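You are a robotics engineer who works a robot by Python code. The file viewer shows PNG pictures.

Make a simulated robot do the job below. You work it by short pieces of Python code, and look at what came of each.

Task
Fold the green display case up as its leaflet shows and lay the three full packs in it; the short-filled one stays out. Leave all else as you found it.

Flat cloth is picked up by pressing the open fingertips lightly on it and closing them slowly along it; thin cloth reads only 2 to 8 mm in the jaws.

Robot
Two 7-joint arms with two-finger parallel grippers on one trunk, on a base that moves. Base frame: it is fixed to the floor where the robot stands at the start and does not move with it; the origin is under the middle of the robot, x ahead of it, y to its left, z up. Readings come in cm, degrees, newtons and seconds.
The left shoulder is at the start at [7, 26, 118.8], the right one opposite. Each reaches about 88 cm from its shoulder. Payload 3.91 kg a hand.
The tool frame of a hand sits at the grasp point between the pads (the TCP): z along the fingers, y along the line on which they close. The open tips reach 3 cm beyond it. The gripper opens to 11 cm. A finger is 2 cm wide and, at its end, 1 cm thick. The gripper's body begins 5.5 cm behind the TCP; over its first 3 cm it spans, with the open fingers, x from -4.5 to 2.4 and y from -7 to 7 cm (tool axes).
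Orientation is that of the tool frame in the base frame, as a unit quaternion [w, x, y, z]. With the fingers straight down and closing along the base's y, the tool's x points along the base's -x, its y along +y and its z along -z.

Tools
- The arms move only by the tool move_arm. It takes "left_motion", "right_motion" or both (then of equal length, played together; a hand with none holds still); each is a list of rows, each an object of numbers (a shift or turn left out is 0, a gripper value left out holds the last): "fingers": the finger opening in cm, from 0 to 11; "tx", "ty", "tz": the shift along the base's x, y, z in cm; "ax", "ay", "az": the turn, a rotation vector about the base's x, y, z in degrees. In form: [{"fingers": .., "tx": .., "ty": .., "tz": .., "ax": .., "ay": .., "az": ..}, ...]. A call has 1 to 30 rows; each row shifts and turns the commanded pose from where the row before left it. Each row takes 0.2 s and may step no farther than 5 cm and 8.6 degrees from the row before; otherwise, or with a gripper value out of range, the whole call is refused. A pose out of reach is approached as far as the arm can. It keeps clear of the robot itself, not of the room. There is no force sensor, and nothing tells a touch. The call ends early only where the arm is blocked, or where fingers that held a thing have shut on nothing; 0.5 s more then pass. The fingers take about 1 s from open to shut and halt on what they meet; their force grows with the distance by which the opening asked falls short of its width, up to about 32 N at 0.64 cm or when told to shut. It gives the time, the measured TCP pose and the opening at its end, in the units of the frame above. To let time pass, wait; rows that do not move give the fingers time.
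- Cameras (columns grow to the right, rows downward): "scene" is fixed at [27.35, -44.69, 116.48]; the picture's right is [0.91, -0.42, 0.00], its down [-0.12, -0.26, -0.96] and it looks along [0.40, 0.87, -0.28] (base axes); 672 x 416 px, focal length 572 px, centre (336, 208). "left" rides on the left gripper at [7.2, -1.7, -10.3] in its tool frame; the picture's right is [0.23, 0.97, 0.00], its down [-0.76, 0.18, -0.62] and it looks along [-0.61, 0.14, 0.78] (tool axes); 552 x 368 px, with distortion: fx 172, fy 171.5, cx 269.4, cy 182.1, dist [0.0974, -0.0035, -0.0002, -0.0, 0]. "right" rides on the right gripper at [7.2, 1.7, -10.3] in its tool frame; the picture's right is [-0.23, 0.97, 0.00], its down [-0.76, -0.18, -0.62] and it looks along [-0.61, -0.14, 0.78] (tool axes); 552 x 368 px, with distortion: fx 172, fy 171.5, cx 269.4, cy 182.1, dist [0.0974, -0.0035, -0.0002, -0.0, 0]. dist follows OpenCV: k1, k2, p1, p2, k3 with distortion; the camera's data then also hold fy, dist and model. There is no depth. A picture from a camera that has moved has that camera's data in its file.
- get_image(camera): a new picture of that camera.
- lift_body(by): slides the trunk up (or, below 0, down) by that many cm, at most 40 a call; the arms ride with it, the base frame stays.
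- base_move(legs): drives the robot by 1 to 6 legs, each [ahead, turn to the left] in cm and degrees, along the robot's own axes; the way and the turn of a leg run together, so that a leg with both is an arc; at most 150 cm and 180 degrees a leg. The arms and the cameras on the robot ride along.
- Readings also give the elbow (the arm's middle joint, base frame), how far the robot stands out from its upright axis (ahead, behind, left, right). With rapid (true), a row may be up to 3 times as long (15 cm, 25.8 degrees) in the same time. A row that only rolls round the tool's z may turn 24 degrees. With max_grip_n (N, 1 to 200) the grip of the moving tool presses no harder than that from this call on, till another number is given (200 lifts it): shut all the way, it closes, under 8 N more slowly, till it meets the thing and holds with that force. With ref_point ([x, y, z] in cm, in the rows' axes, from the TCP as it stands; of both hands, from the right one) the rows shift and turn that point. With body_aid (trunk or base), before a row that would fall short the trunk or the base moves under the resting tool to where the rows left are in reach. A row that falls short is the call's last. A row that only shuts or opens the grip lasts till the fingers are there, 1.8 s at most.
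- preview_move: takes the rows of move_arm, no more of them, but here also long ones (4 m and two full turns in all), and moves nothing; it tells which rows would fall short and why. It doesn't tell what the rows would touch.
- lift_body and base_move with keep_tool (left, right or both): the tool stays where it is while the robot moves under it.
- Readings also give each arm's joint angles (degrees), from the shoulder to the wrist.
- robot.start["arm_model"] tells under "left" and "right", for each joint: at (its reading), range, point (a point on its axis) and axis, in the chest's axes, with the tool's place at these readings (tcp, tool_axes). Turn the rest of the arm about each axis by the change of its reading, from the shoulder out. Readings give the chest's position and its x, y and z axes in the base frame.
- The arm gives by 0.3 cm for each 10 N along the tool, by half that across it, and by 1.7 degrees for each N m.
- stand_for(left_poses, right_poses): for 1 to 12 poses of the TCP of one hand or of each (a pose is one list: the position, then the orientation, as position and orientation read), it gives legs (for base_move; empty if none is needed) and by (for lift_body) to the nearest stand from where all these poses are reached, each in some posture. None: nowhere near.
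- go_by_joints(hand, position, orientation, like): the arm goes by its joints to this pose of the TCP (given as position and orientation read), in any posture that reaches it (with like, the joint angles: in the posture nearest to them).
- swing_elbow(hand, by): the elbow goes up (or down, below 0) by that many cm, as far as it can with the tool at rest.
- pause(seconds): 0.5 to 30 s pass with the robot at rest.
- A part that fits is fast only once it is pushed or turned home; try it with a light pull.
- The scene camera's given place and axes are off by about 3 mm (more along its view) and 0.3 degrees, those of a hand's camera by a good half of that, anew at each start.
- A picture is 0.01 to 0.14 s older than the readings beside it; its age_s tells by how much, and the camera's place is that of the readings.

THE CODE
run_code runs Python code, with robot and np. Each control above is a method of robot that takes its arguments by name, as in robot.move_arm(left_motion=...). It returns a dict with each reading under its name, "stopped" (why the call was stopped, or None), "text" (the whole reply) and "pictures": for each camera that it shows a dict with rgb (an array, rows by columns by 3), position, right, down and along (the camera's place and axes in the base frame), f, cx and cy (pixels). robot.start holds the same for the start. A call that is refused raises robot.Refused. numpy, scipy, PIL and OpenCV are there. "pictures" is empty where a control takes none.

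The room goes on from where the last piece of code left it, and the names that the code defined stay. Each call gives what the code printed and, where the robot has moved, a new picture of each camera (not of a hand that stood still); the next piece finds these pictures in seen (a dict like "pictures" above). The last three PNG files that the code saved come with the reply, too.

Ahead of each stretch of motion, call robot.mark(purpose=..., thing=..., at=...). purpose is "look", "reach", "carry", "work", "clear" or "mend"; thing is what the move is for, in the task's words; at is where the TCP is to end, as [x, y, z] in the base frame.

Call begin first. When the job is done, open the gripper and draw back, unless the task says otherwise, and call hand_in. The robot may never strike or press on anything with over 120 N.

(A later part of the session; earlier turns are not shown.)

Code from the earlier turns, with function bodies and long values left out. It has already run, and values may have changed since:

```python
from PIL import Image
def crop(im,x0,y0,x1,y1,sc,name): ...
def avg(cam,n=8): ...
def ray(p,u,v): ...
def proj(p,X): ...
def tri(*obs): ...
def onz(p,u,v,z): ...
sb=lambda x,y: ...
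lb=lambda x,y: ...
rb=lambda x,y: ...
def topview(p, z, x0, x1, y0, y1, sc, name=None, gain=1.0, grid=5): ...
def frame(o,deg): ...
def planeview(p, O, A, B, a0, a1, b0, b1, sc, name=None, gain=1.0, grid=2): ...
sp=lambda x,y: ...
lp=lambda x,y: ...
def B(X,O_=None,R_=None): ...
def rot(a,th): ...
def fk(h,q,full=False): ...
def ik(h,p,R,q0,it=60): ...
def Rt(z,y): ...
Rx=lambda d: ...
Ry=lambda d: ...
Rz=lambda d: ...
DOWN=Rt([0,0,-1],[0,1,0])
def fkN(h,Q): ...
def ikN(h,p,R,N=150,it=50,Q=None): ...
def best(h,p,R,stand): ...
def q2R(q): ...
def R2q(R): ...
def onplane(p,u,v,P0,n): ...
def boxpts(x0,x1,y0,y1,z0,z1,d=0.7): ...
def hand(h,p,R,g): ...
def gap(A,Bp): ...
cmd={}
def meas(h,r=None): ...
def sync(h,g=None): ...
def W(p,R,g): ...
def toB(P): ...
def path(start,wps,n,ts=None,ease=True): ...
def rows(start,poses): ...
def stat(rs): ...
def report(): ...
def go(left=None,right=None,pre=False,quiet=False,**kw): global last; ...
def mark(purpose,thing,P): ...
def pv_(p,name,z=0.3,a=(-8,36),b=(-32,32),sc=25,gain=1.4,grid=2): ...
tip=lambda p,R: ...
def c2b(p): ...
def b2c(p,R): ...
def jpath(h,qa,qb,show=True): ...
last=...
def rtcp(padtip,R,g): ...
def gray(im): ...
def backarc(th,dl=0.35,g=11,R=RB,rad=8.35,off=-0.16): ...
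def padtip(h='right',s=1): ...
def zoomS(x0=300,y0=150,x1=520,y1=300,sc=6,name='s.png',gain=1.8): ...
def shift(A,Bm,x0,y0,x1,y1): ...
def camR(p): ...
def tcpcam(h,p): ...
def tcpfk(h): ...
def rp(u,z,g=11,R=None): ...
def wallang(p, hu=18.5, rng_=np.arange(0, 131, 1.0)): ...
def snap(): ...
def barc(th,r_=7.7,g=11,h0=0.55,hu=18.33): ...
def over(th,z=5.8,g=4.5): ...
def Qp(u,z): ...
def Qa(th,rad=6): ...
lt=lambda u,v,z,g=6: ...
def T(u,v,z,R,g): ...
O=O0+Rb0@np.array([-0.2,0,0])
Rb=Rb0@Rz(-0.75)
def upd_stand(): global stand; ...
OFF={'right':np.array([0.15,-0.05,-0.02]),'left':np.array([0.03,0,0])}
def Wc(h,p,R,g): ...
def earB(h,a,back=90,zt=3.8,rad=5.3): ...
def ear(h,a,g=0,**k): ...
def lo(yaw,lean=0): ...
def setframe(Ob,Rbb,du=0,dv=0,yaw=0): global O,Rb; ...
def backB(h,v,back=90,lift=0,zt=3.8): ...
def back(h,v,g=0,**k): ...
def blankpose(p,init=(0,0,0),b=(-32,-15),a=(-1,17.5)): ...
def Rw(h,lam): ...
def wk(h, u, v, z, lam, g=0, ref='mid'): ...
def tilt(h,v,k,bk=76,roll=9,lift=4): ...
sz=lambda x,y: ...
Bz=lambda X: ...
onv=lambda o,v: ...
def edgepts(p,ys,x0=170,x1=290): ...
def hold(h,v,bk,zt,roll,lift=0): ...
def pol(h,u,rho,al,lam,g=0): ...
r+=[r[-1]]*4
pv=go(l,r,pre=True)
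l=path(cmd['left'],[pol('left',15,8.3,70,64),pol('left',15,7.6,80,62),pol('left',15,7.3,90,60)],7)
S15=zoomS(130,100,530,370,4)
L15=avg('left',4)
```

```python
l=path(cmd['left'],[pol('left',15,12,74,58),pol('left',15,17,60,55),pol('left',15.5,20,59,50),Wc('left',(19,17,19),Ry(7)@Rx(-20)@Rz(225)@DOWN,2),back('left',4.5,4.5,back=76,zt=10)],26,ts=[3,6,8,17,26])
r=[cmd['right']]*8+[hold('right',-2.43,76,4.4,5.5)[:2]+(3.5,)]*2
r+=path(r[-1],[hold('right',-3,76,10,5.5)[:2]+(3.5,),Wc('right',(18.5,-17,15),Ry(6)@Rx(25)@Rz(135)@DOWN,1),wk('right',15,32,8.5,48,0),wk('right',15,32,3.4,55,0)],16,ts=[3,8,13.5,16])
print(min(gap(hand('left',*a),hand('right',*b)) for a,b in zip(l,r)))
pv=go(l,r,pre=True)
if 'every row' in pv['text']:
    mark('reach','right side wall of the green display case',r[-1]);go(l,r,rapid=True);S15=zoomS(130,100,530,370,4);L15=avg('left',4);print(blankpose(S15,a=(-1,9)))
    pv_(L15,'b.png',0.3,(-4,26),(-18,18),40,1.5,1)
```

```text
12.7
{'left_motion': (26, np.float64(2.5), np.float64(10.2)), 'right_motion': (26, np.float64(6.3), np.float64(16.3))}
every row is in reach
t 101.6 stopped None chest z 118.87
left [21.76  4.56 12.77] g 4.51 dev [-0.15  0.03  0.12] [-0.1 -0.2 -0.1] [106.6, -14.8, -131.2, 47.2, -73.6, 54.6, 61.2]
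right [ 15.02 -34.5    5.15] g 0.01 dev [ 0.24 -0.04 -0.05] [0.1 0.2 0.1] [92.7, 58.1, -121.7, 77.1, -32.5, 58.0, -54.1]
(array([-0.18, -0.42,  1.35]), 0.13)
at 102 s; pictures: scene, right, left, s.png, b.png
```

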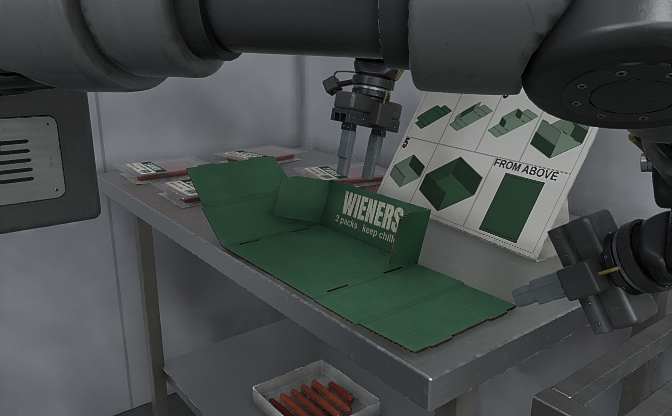

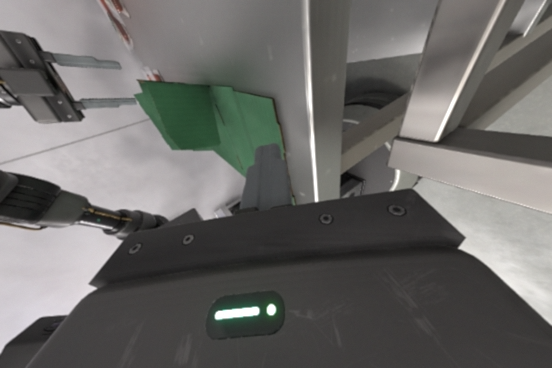

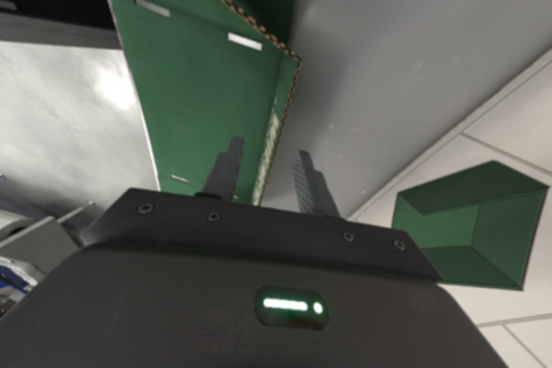

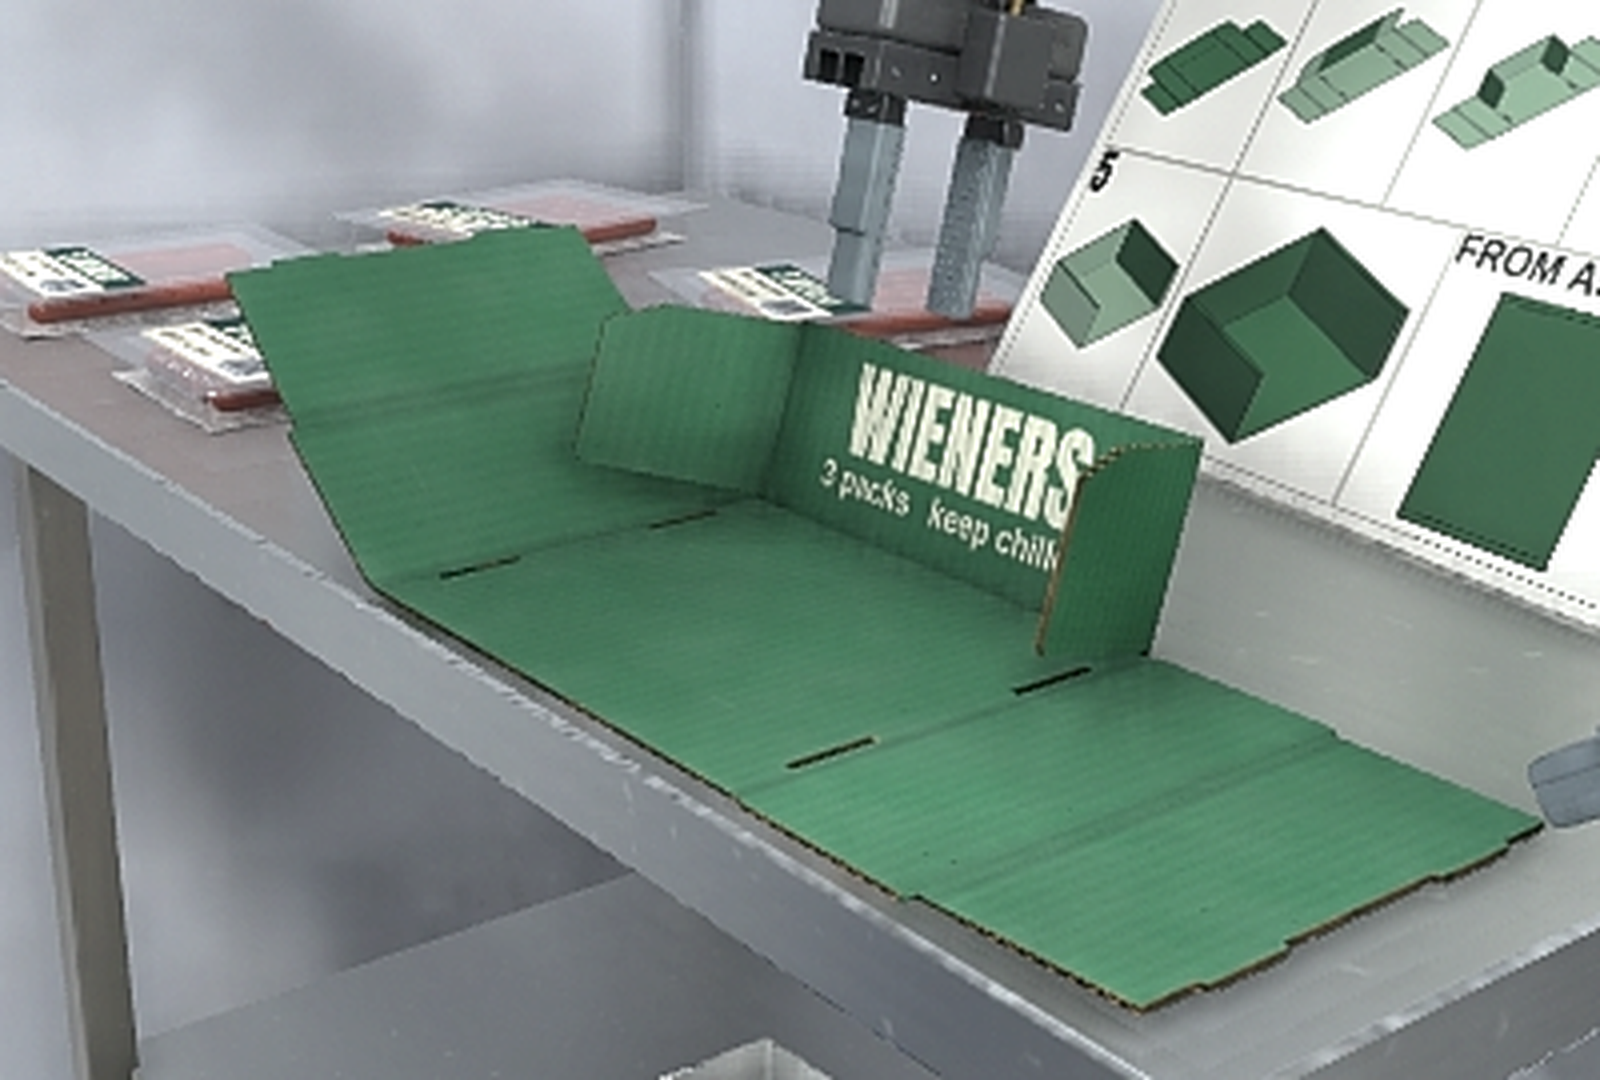

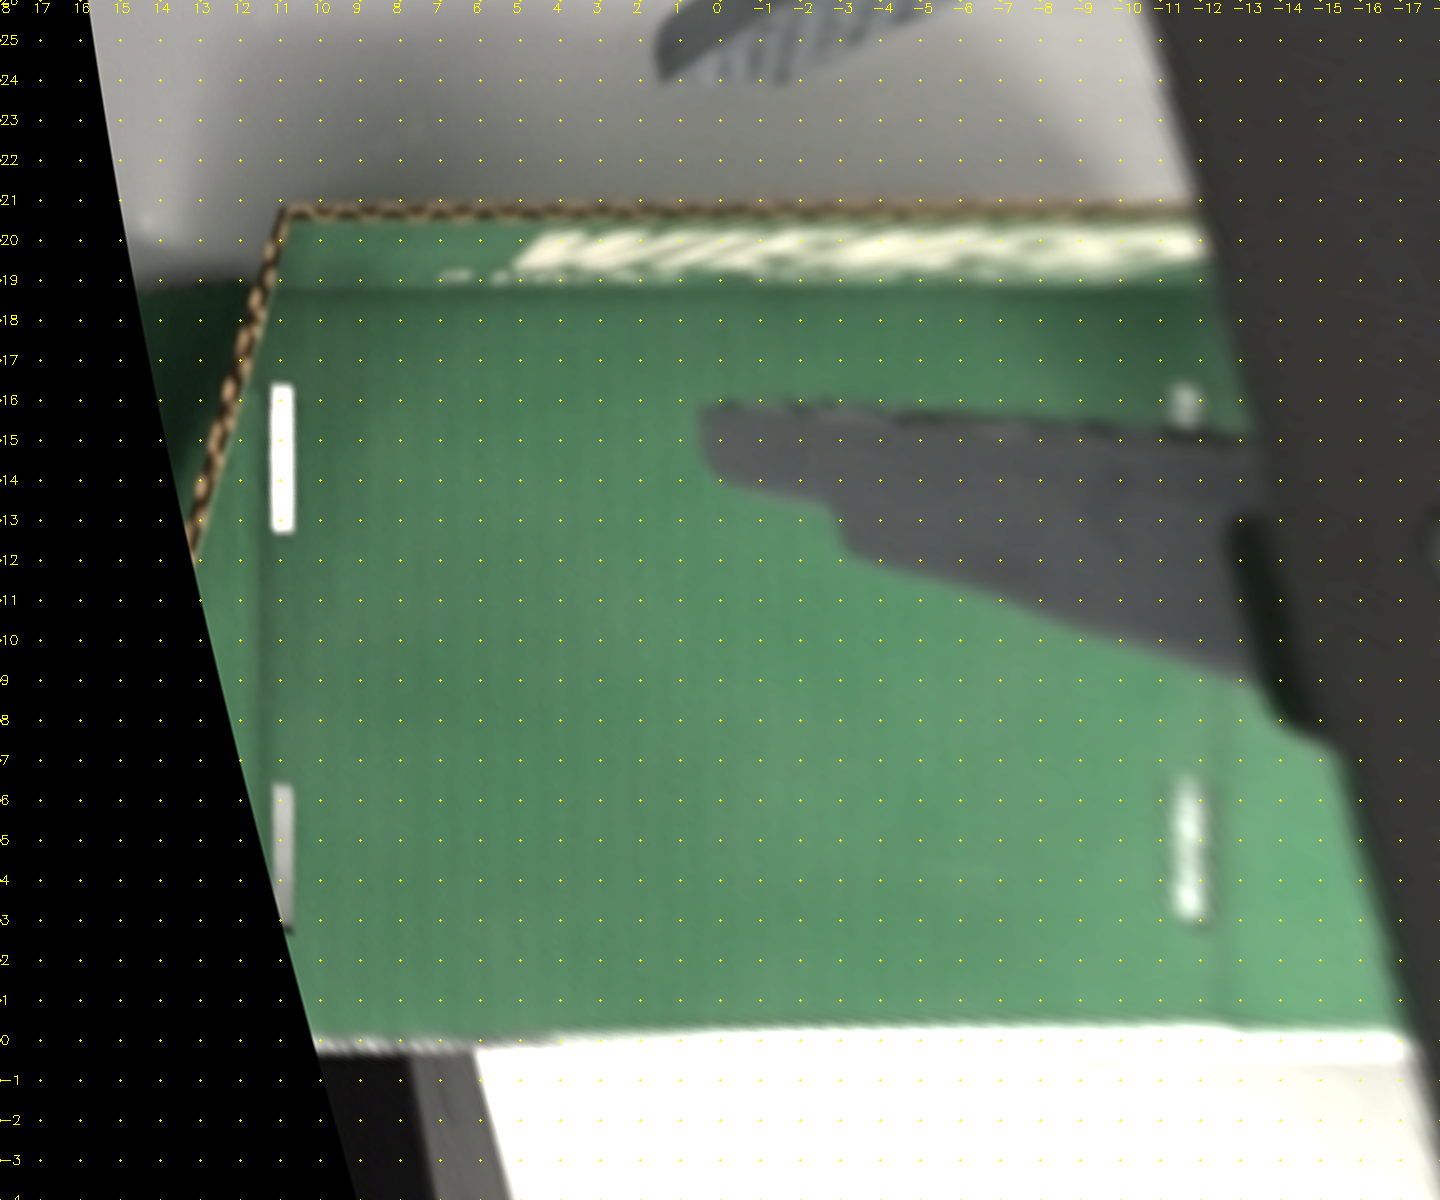

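```python
setframe(O.copy(),Rb.copy(),0.12,-0.42,0.2);upd_stand();OFF['left']=np.array([-0.08,0.05,0.05]);OFF['right']=np.array([0.22,-0.05,-0.05])
l=path(cmd['left'],[back('left',4.5,2.5,back=75,zt=3.3)],7)+[back('left',4.5,0,back=75,zt=3.3)]
mark('reach','back wall of the green display case',l[-1]);go(l,None)
La=avg('left',3);Sa=avg('scene',3)
if 0.1<last['left_finger_gap']<0.5:
    p,R=backB('left',4.5,76,0,3.3);c=np.array([0,12.1,0]);Rr_=Rx(-3)
    l=path(cmd['left'],[Wc('left',c+Rr_@(p-c)+[0,0,6.2],Rr_@R,0)],8)
    mark('work','right side wall of the green display case',l[-1]);go(l,None)
    S15=zoomS(130,100,600,370,3.4);L15=avg('left',3);R15=avg('right',3)
    Image.fromarray(np.hstack([La['rgb'][:220,180:380],L15['rgb'][:220,180:380]])).resize((1400,770),Image.LANCZOS).save('a.png')
```

```text
t 103.9 stopped None chest z 118.8
left [20.45  4.58  6.03] g 0.24 dev [-0.02  0.13 -0.01] [ 0.2  0.  -0. ] [100.2, -14.0, -129.9, 49.3, -69.3, 48.3, 66.1]
right [ 14.75 -34.21   5.07] g 0.01 dev [ 0.21 -0.12 -0.13] [0.2 0.1 0.1] [92.8, 58.1, -121.7, 77.2, -32.6, 58.0, -54.0]
t 105.8 stopped None chest z 118.8
left [20.4   4.76 12.64] g 0.26 dev [ 0.03 -0.02 -0.02] [0.  0.2 0.1] [106.9, -9.0, -122.8, 56.1, -72.3, 47.6, 66.4]
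right [ 14.76 -34.22   5.06] g 0.01 dev [ 0.22 -0.13 -0.14] [0.1 0.2 0.1] [92.9, 58.1, -121.7, 77.2, -32.6, 58.0, -54.0]
at 106 s; pictures: scene, left, s.png, a.png
```

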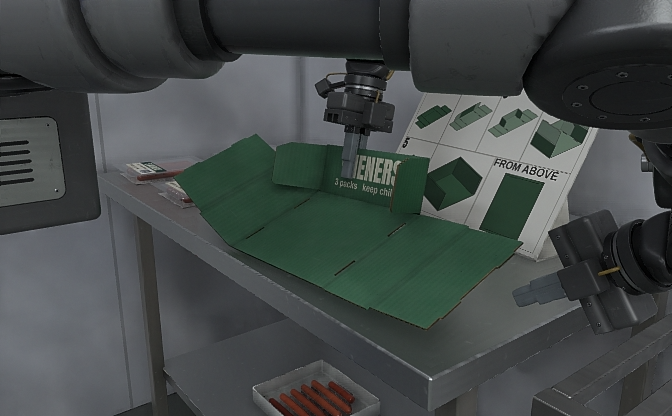

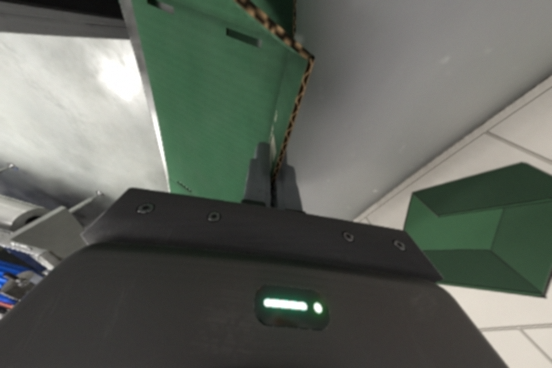

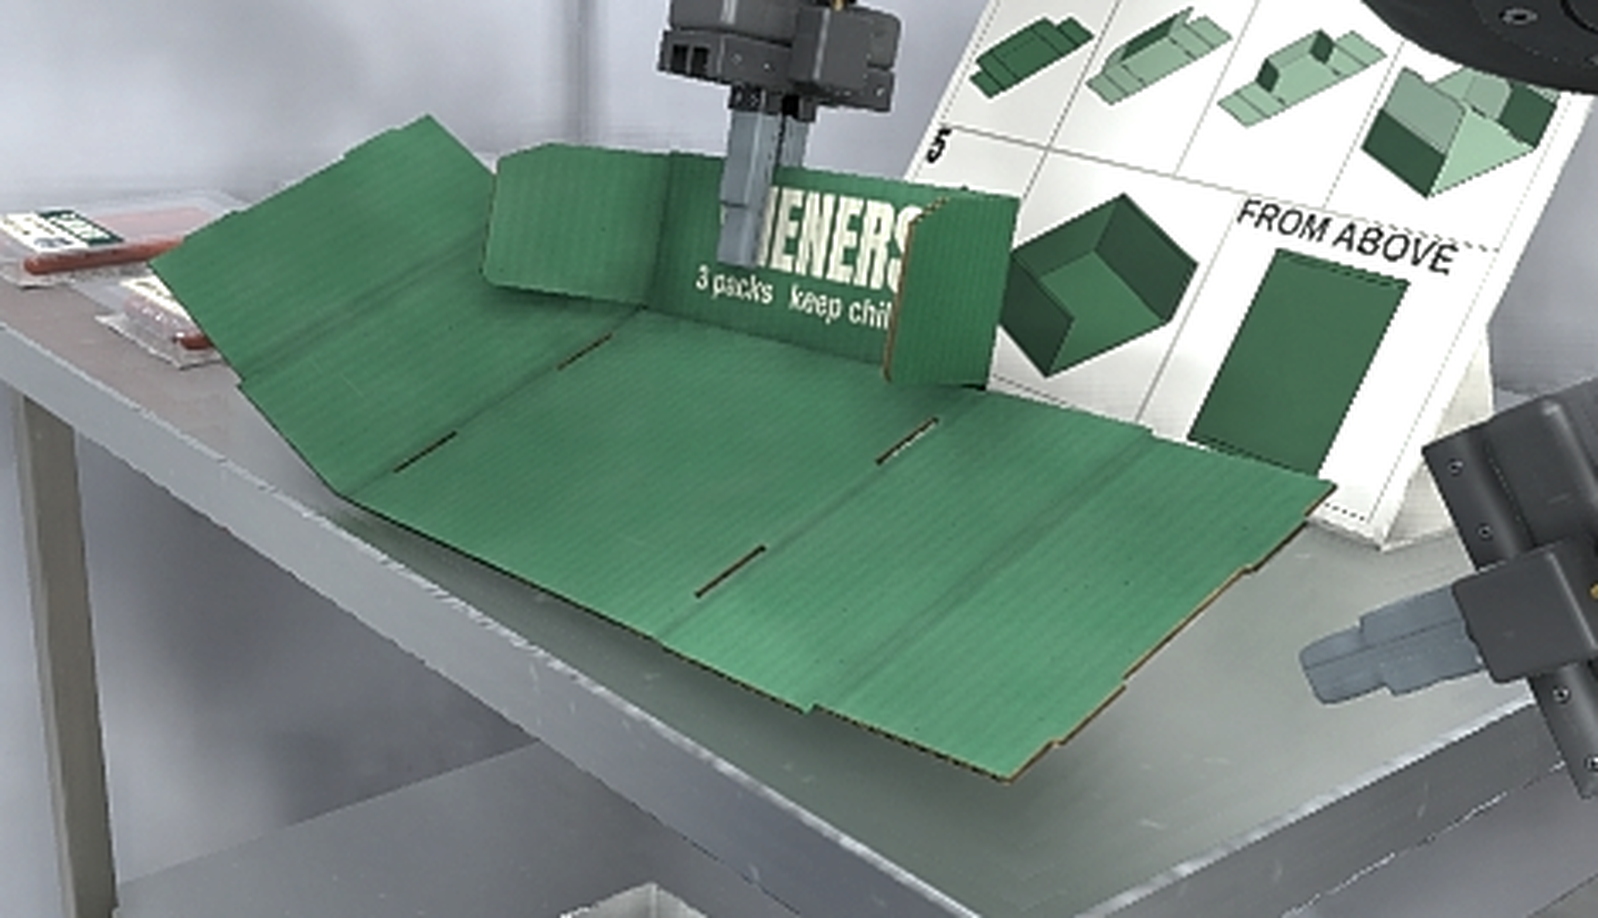

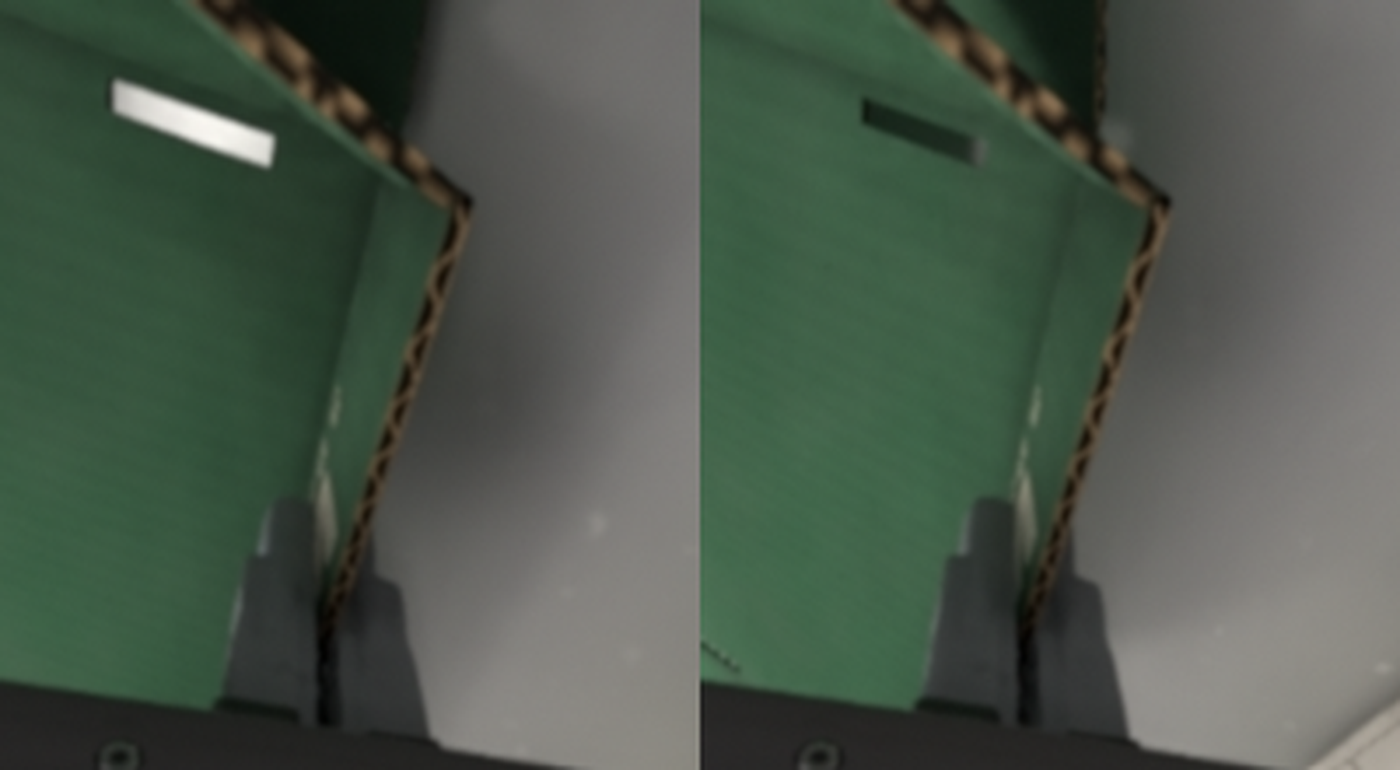

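```python
sz=lambda x,y:(S15,130+x/3.4,100+y/3.4)
a=onv(sz(1335,487),-29.0);b=onv(sz(1010,780),-29.0);print(a,b);zE=np.interp(12.7,[b[0],a[0]],[b[2],a[2]]);print(zE)
UW=13.7
if zE>6.3:
    r=path(cmd['right'],[wk('right',UW,28.5,2.7,57,0,'top'),wk('right',UW,25,2.6,57,0,'top')],5,ease=False);l=[cmd['left']]*5
    r+=path(r[-1],[pol('right',UW,13.2,19,57),pol('right',UW,12.5,30,59),pol('right',UW,11.2,45,62),pol('right',UW,9.6,58,64),pol('right',UW,8.4,70,62),pol('right',UW,7.8,84,56)],18,ts=[5,8,10.5,13,15.5,18])
    l+=path(cmd['left'],[back('left',4.5,0,back=77,zt=3.25)],9);l+=[l[-1]]*9
    pv=go(l,r,pre=True)
    if 'every row' in pv['text']:
        mark('work','right side wall of the green display case',r[-1]);go(l,r)
        S15=zoomS(130,100,600,370,3.4);L15=avg('left',3);R15=avg('right',3)
        crop(np.clip(R15['rgb']*1.6,0,255).astype(np.uint8),100,20,400,230,5,'a.png')
```

```text
[ 18.52 -29.     8.35] [  2.45 -29.     2.36]
6.180628500311139
at 106 s; pictures: none, as the robot has not moved
```

```python
UW=14
r=path(cmd['right'],[wk('right',UW,28.5,2.7,57,0,'top'),wk('right',UW,25,2.6,57,0,'top')],6)
l=path(cmd['left'],[(cmd['left'][0]+[0,0,1.1],cmd['left'][1],0)],4);l+=[l[-1]]*2
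r+=path(r[-1],[pol('right',UW,13.2,19,57),pol('right',UW,12.5,30,59),pol('right',UW,11.2,45,62),pol('right',UW,9.6,58,64),pol('right',UW,8.4,70,62),pol('right',UW,7.8,84,56)],18,ts=[5,8,10.5,13,15.5,18])
l+=path(l[-1],[back('left',4.5,0,back=77,zt=3.25)],9);l+=[l[-1]]*9
pv=go(l,r,pre=True)
if 'every row' in pv['text']:
    mark('work','right side wall of the green display case',r[-1]);go(l,r)
    S15=zoomS(130,100,600,370,3.4);L15=avg('left',3);R15=avg('right',3)
    crop(np.clip(R15['rgb']*1.6,0,255).astype(np.uint8),100,20,400,230,5,'a.png');pv_(L15,'b.png',0.3,(-4,26),(-18,18),40,1.5,1)
```

```text
{'left_motion': (24, np.float64(1.4), np.float64(0.6)), 'right_motion': (24, np.float64(2.1), np.float64(1.9))}
every row is in reach
t 111.1 stopped None chest z 118.92
left [20.27  4.71  6.05] g 0.26 dev [0.01 0.26 0.01] [ 0.2  0.1 -0.1] [100.2, -11.5, -125.1, 53.5, -70.4, 41.6, 67.4]
right [ 14.03 -16.36   8.77] g 0.01 dev [ 0.25 -0.3  -0.02] [ 0.4  0.2 -0.2] [88.8, 53.0, -108.0, 100.6, -27.0, 33.3, -32.6]
at 111 s; pictures: scene, right, left, s.png, a.png, b.png
```

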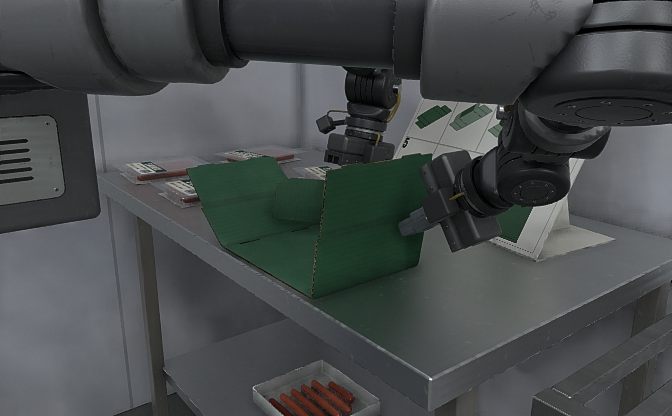

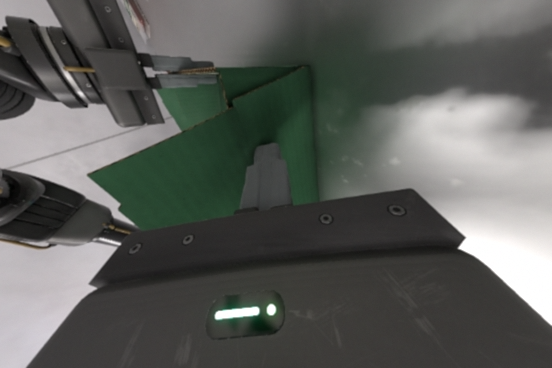

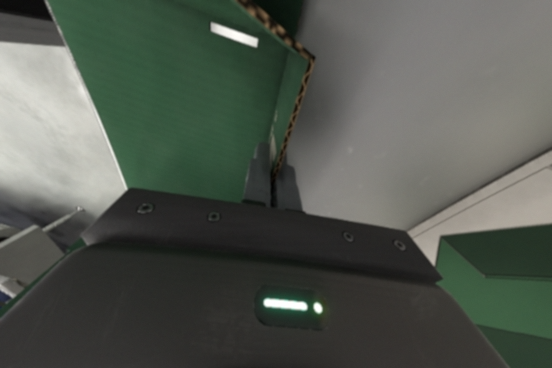

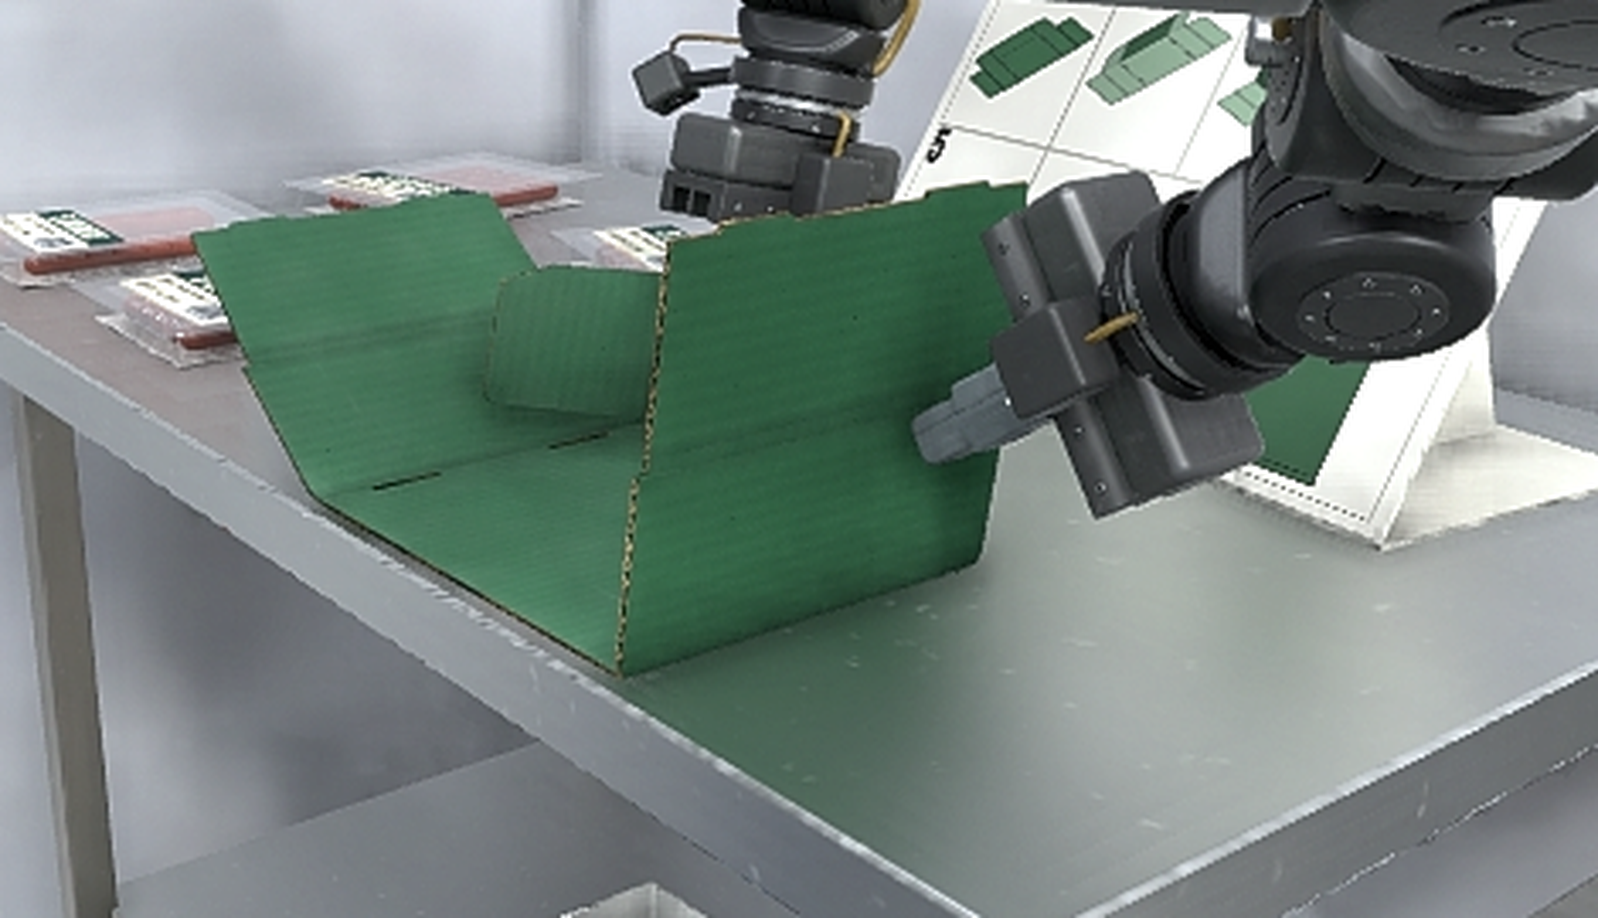

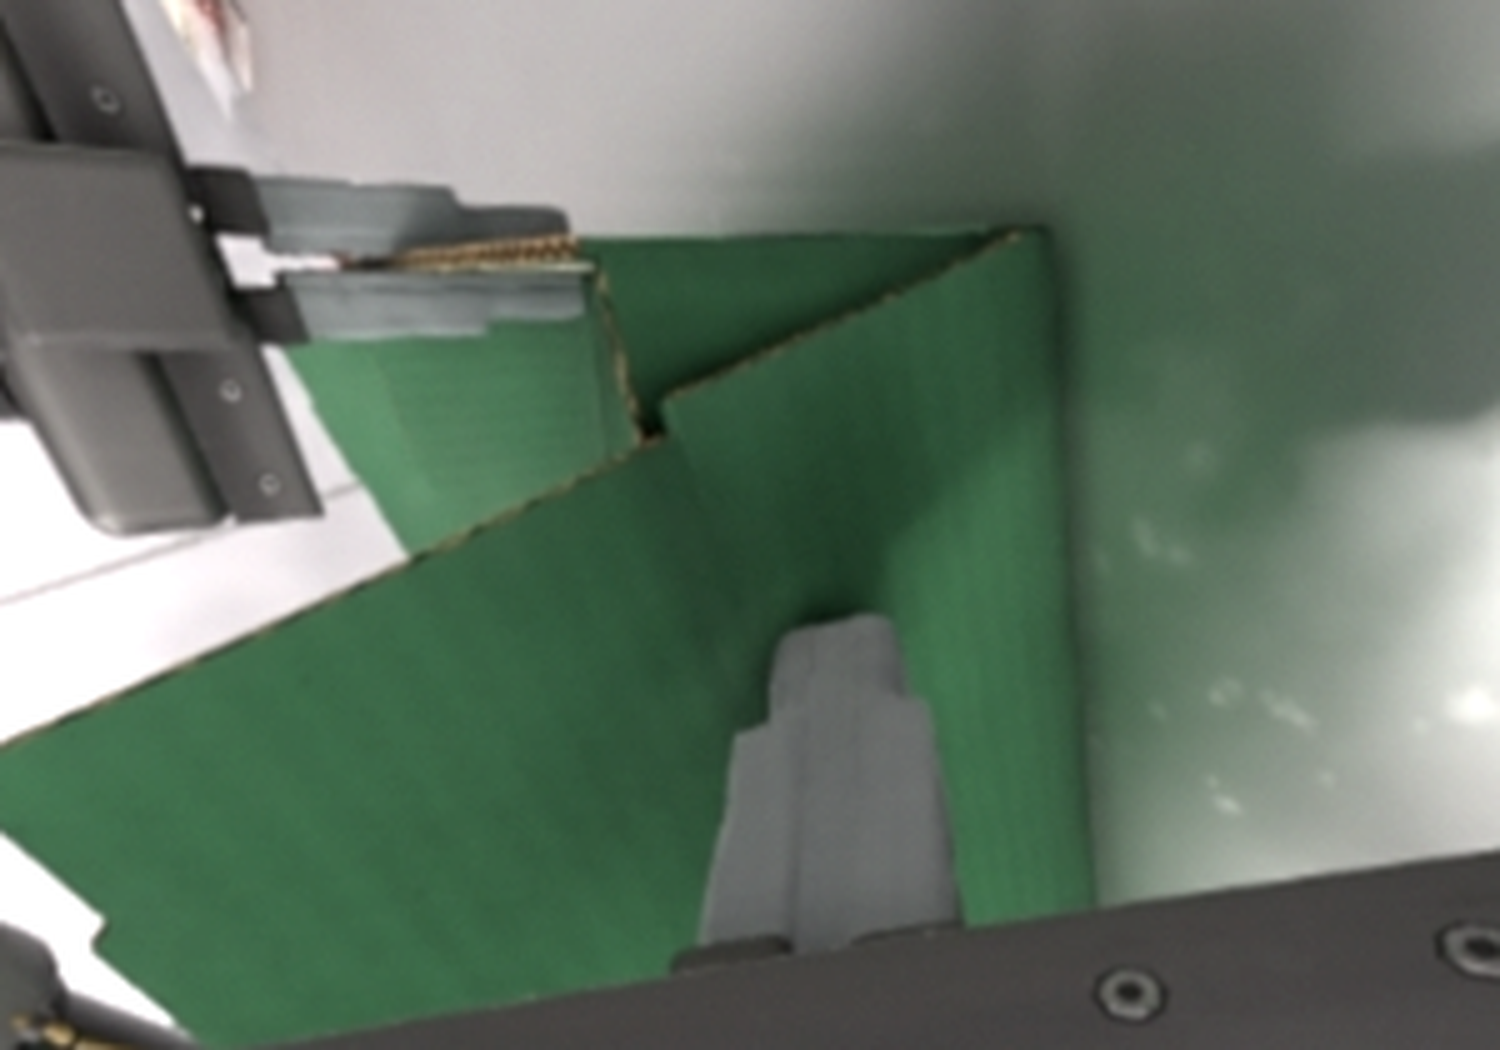

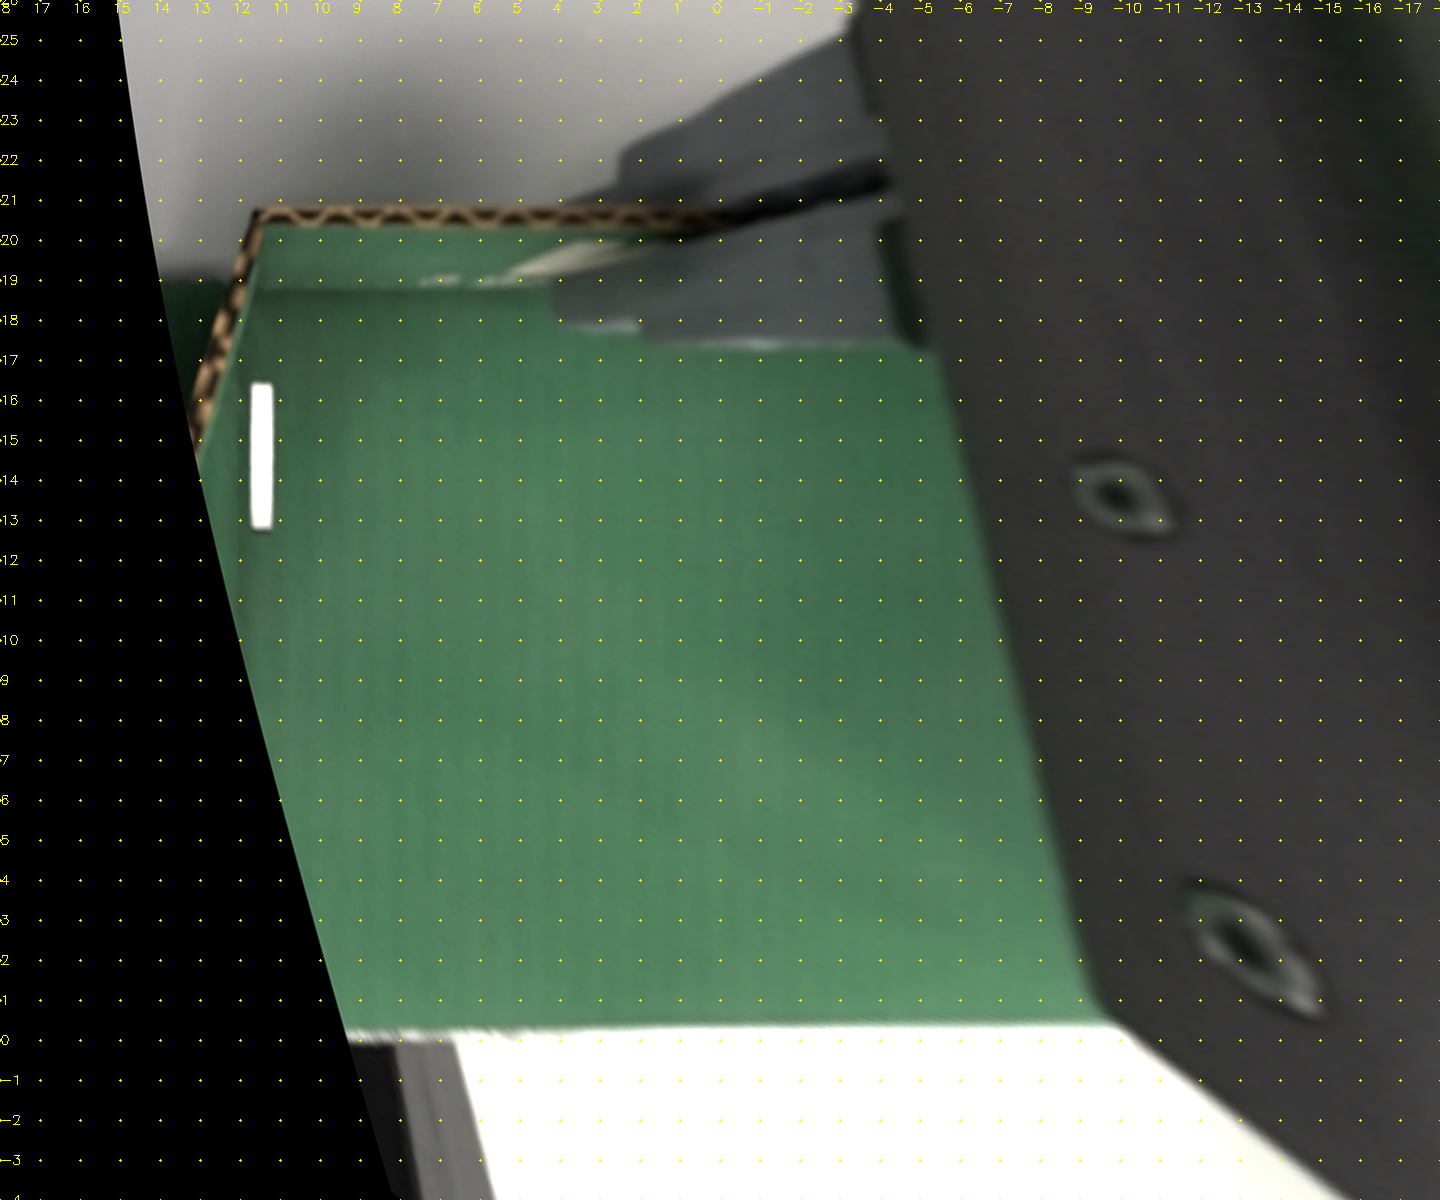

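```python
def rollover(h,u):
    return [pol(h,u,7.7,89,56),wk(h,u,12.4,9.6,54,0.5,'inner'),wk(h,u,10.8,10.6,50,3,'inner'),wk(h,u,8.85,10.65,45,5,'inner'),wk(h,u,12.33,6.0,25,5.3,'outer'),
            wk(h,u,12.3,4.5,10,5.3,'outer'),wk(h,u,12.3,3.0,0,4.6,'outer'),wk(h,u,12.3,2.0,0,2.8,'outer')]
w=rollover('right',UW)
HP=back('left',4.5,0,back=88.5,zt=3.25)
r=path(cmd['right'],w[:1],4);l=path(cmd['left'],[HP],5)
r+=path(r[-1],w[1:5],15,ts=[3,6.5,10,15]);l+=[HP]*(len(r)-len(l))
print([gap(hand('left',*HP),hand('right',*P)) for P in w])
pv=go(l,r,pre=True)
def views(h):
    global S15,L15,R15
    S15=zoomS(130,100,530,370,4);L15=avg('left',3);R15=avg('right',3)
    crop(np.clip((R15 if h=='right' else L15)['rgb']*1.7,0,255).astype(np.uint8),120,10,420,230,5,'a.png')
if 'every row' in pv['text']:
    mark('work','right flap of the green display case',w[-1]);go(l,r);views('right')
```

```text
[np.float64(12.9), np.float64(11.8), np.float64(10.1), np.float64(8.1), np.float64(7.2), np.float64(5.6), np.float64(4.3), np.float64(5.2)]
{'left_motion': (19, np.float64(0.4), np.float64(3.6)), 'right_motion': (19, np.float64(0.7), np.float64(5.2))}
every row is in reach
t 115.4 stopped None chest z 118.88
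left [18.98  4.66  6.17] g 0.26 dev [-0.06  0.21 -0.03] [ 0.7  0.2 -0.4] [101.8, -4.6, -116.2, 72.9, -68.1, 20.7, 80.4]
right [ 14.09 -11.25  10.03] g 5.41 dev [ 0.31 -0.1   0.14] [ 0.4 -0.3  0.1] [103.8, 35.2, -112.1, 106.9, -48.9, 15.2, -17.2]
at 115 s; pictures: scene, right, left, s.png, a.png
```

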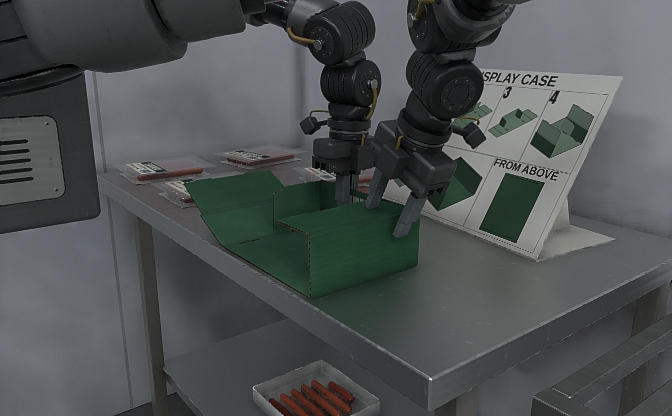

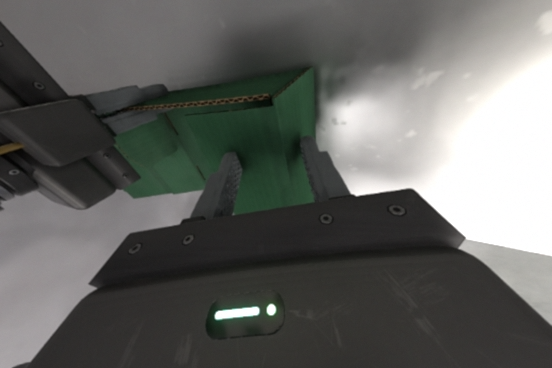

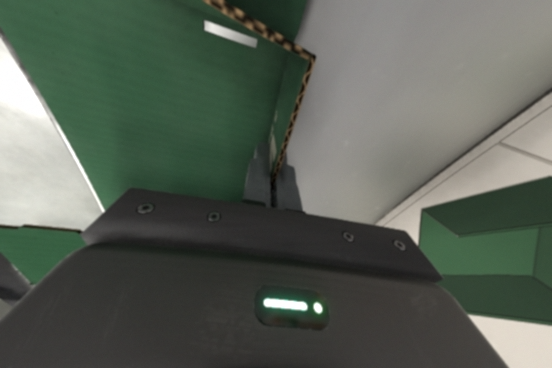

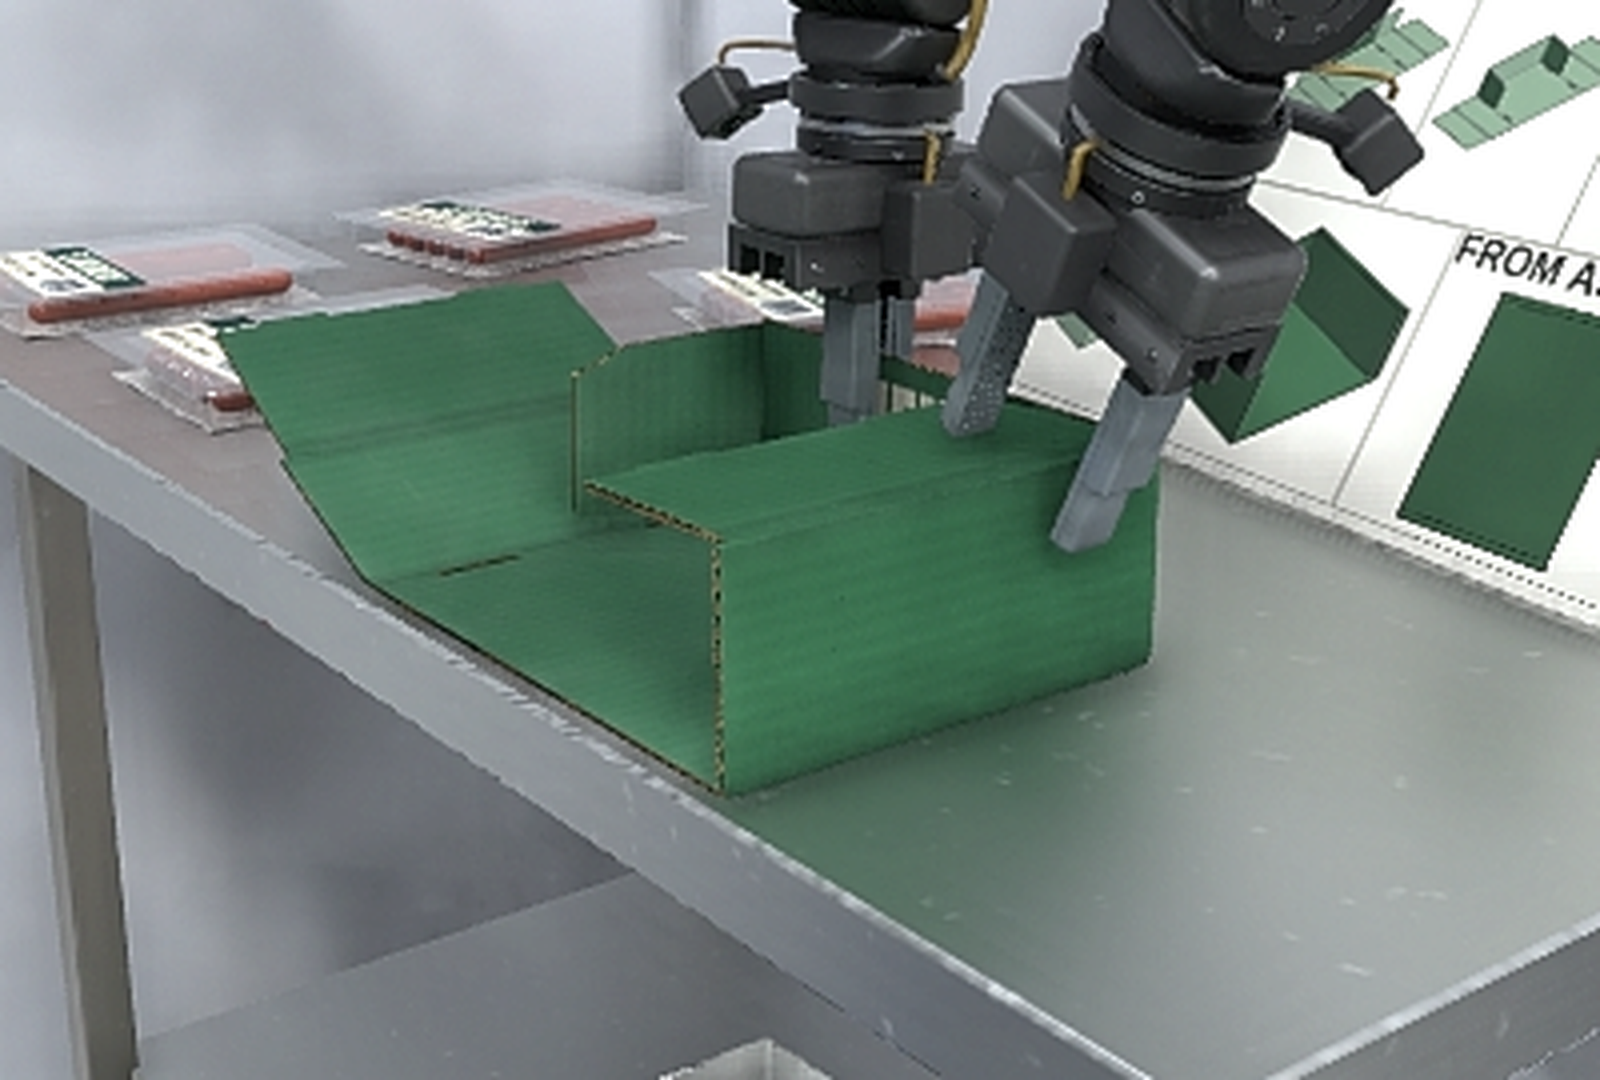

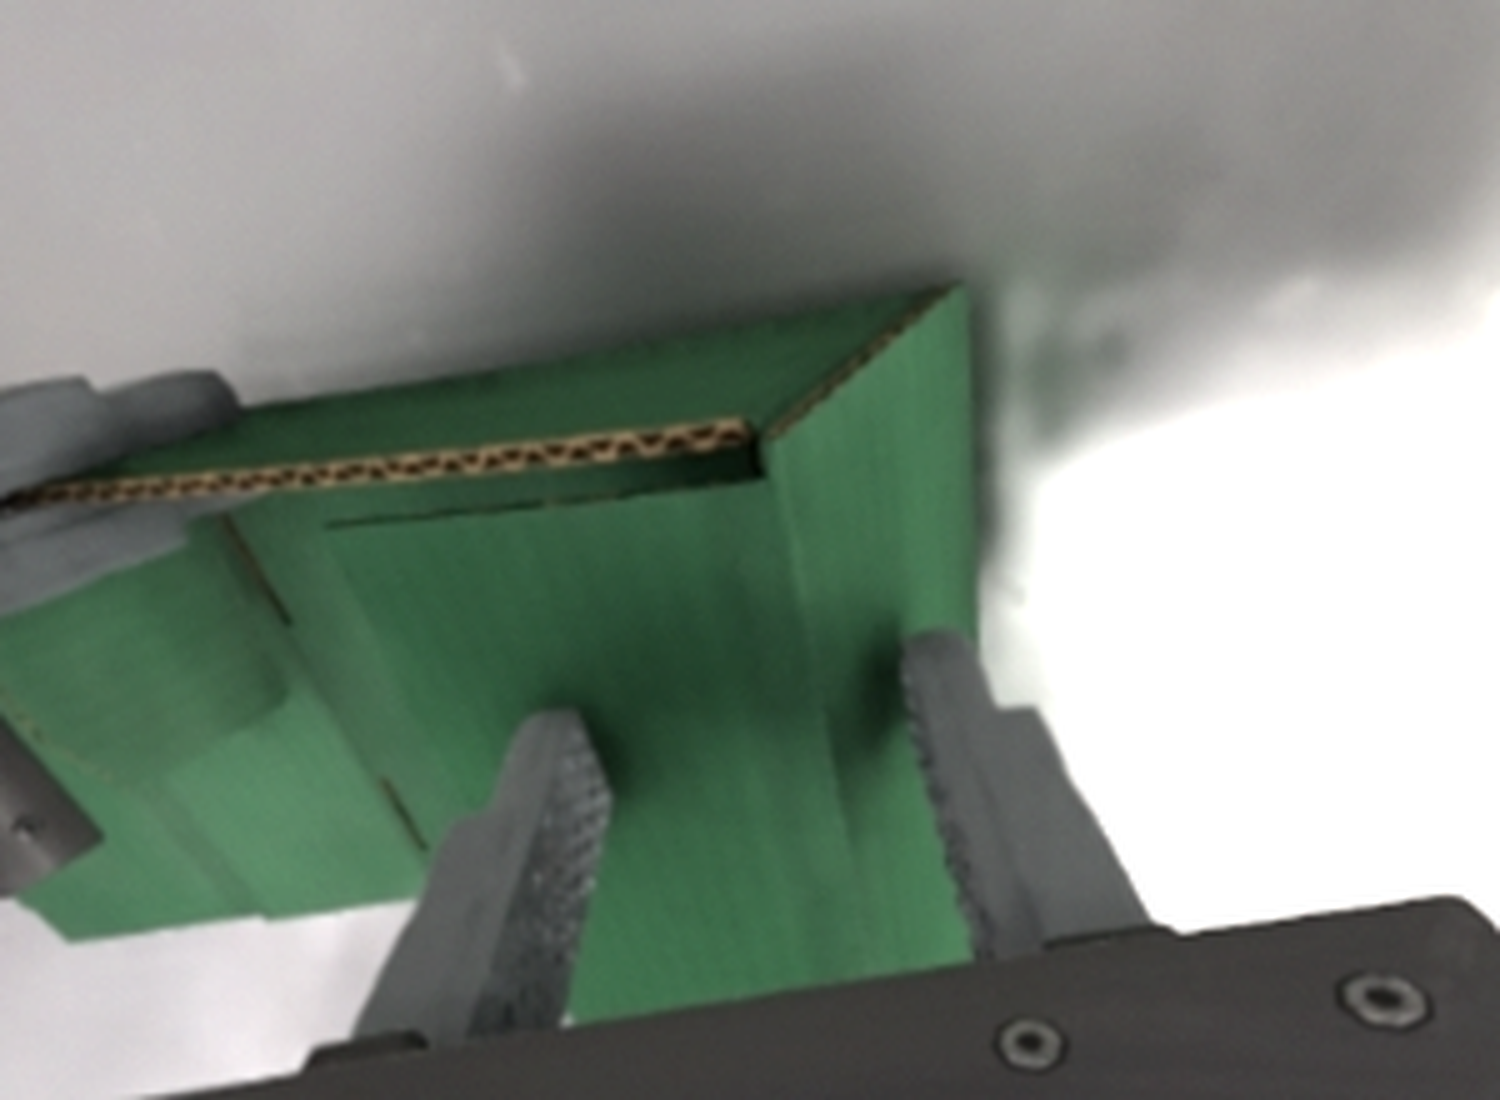

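```python
r=path(cmd['right'],w[5:8],13,ts=[4.5,9,13])
go(None,r);views('right')
```

```text
t: 119.1
left_position: [66.67, 36.54, 91.29]
left_orientation: [-0.01, 0.619, 0.785, -0.012]
left_finger_gap: 0.22
left_joint angles: [101.7, -4.3, -115.8, 73.2, -67.7, 20.5, 80.7]
left_elbow: [51.58, 53.34, 125.2]
right_position: [65.6, 20.63, 90.02]
right_orientation: [-0.005, 0.993, 0.118, 0.003]
right_finger_gap: 2.82
right_joint angles: [104.3, 17.5, -118.8, 102.0, -63.0, 8.3, -9.2]
right_elbow: [61.07, -0.99, 126.59]
right joints allow a turn about the tool's z of: [180.0, -170.0]
trunk travel left (down, up): [-69.8, 24.2]
robot x, y, heading: [12.65, 24.81, 11.2]
stands out: [61.8, 28.4, 32.3, 41.9]
chest position: [12.25, 24.93, 118.87]
chest axes: [[0.981, 0.1938, -0.0001], [-0.1938, 0.981, 0.0], [0.0001, 0.0, 1.0]]
stopped in row 13 (right hand): the held thing left the tool; the commanded pose is now the measured one
t 119.1 stopped stopped in row 13 (right hand): the held thing left the tool; the commanded pose is now the measured one chest z 118.87
left [18.8   4.32  6.29] g 0.22 dev [-0.24 -0.13  0.09] [ 0.   0.3 -0.1] [101.7, -4.3, -115.8, 73.2, -67.7, 20.5, 80.7]
right [ 14.02 -10.89   5.02] g 2.82 dev [ 0.24 -0.04 -0.03] [ 0.5 -0.4 -0. ] [104.3, 17.5, -118.8, 102.0, -63.0, 8.3, -9.2]
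at 119 s; pictures: scene, right, s.png, a.png
```

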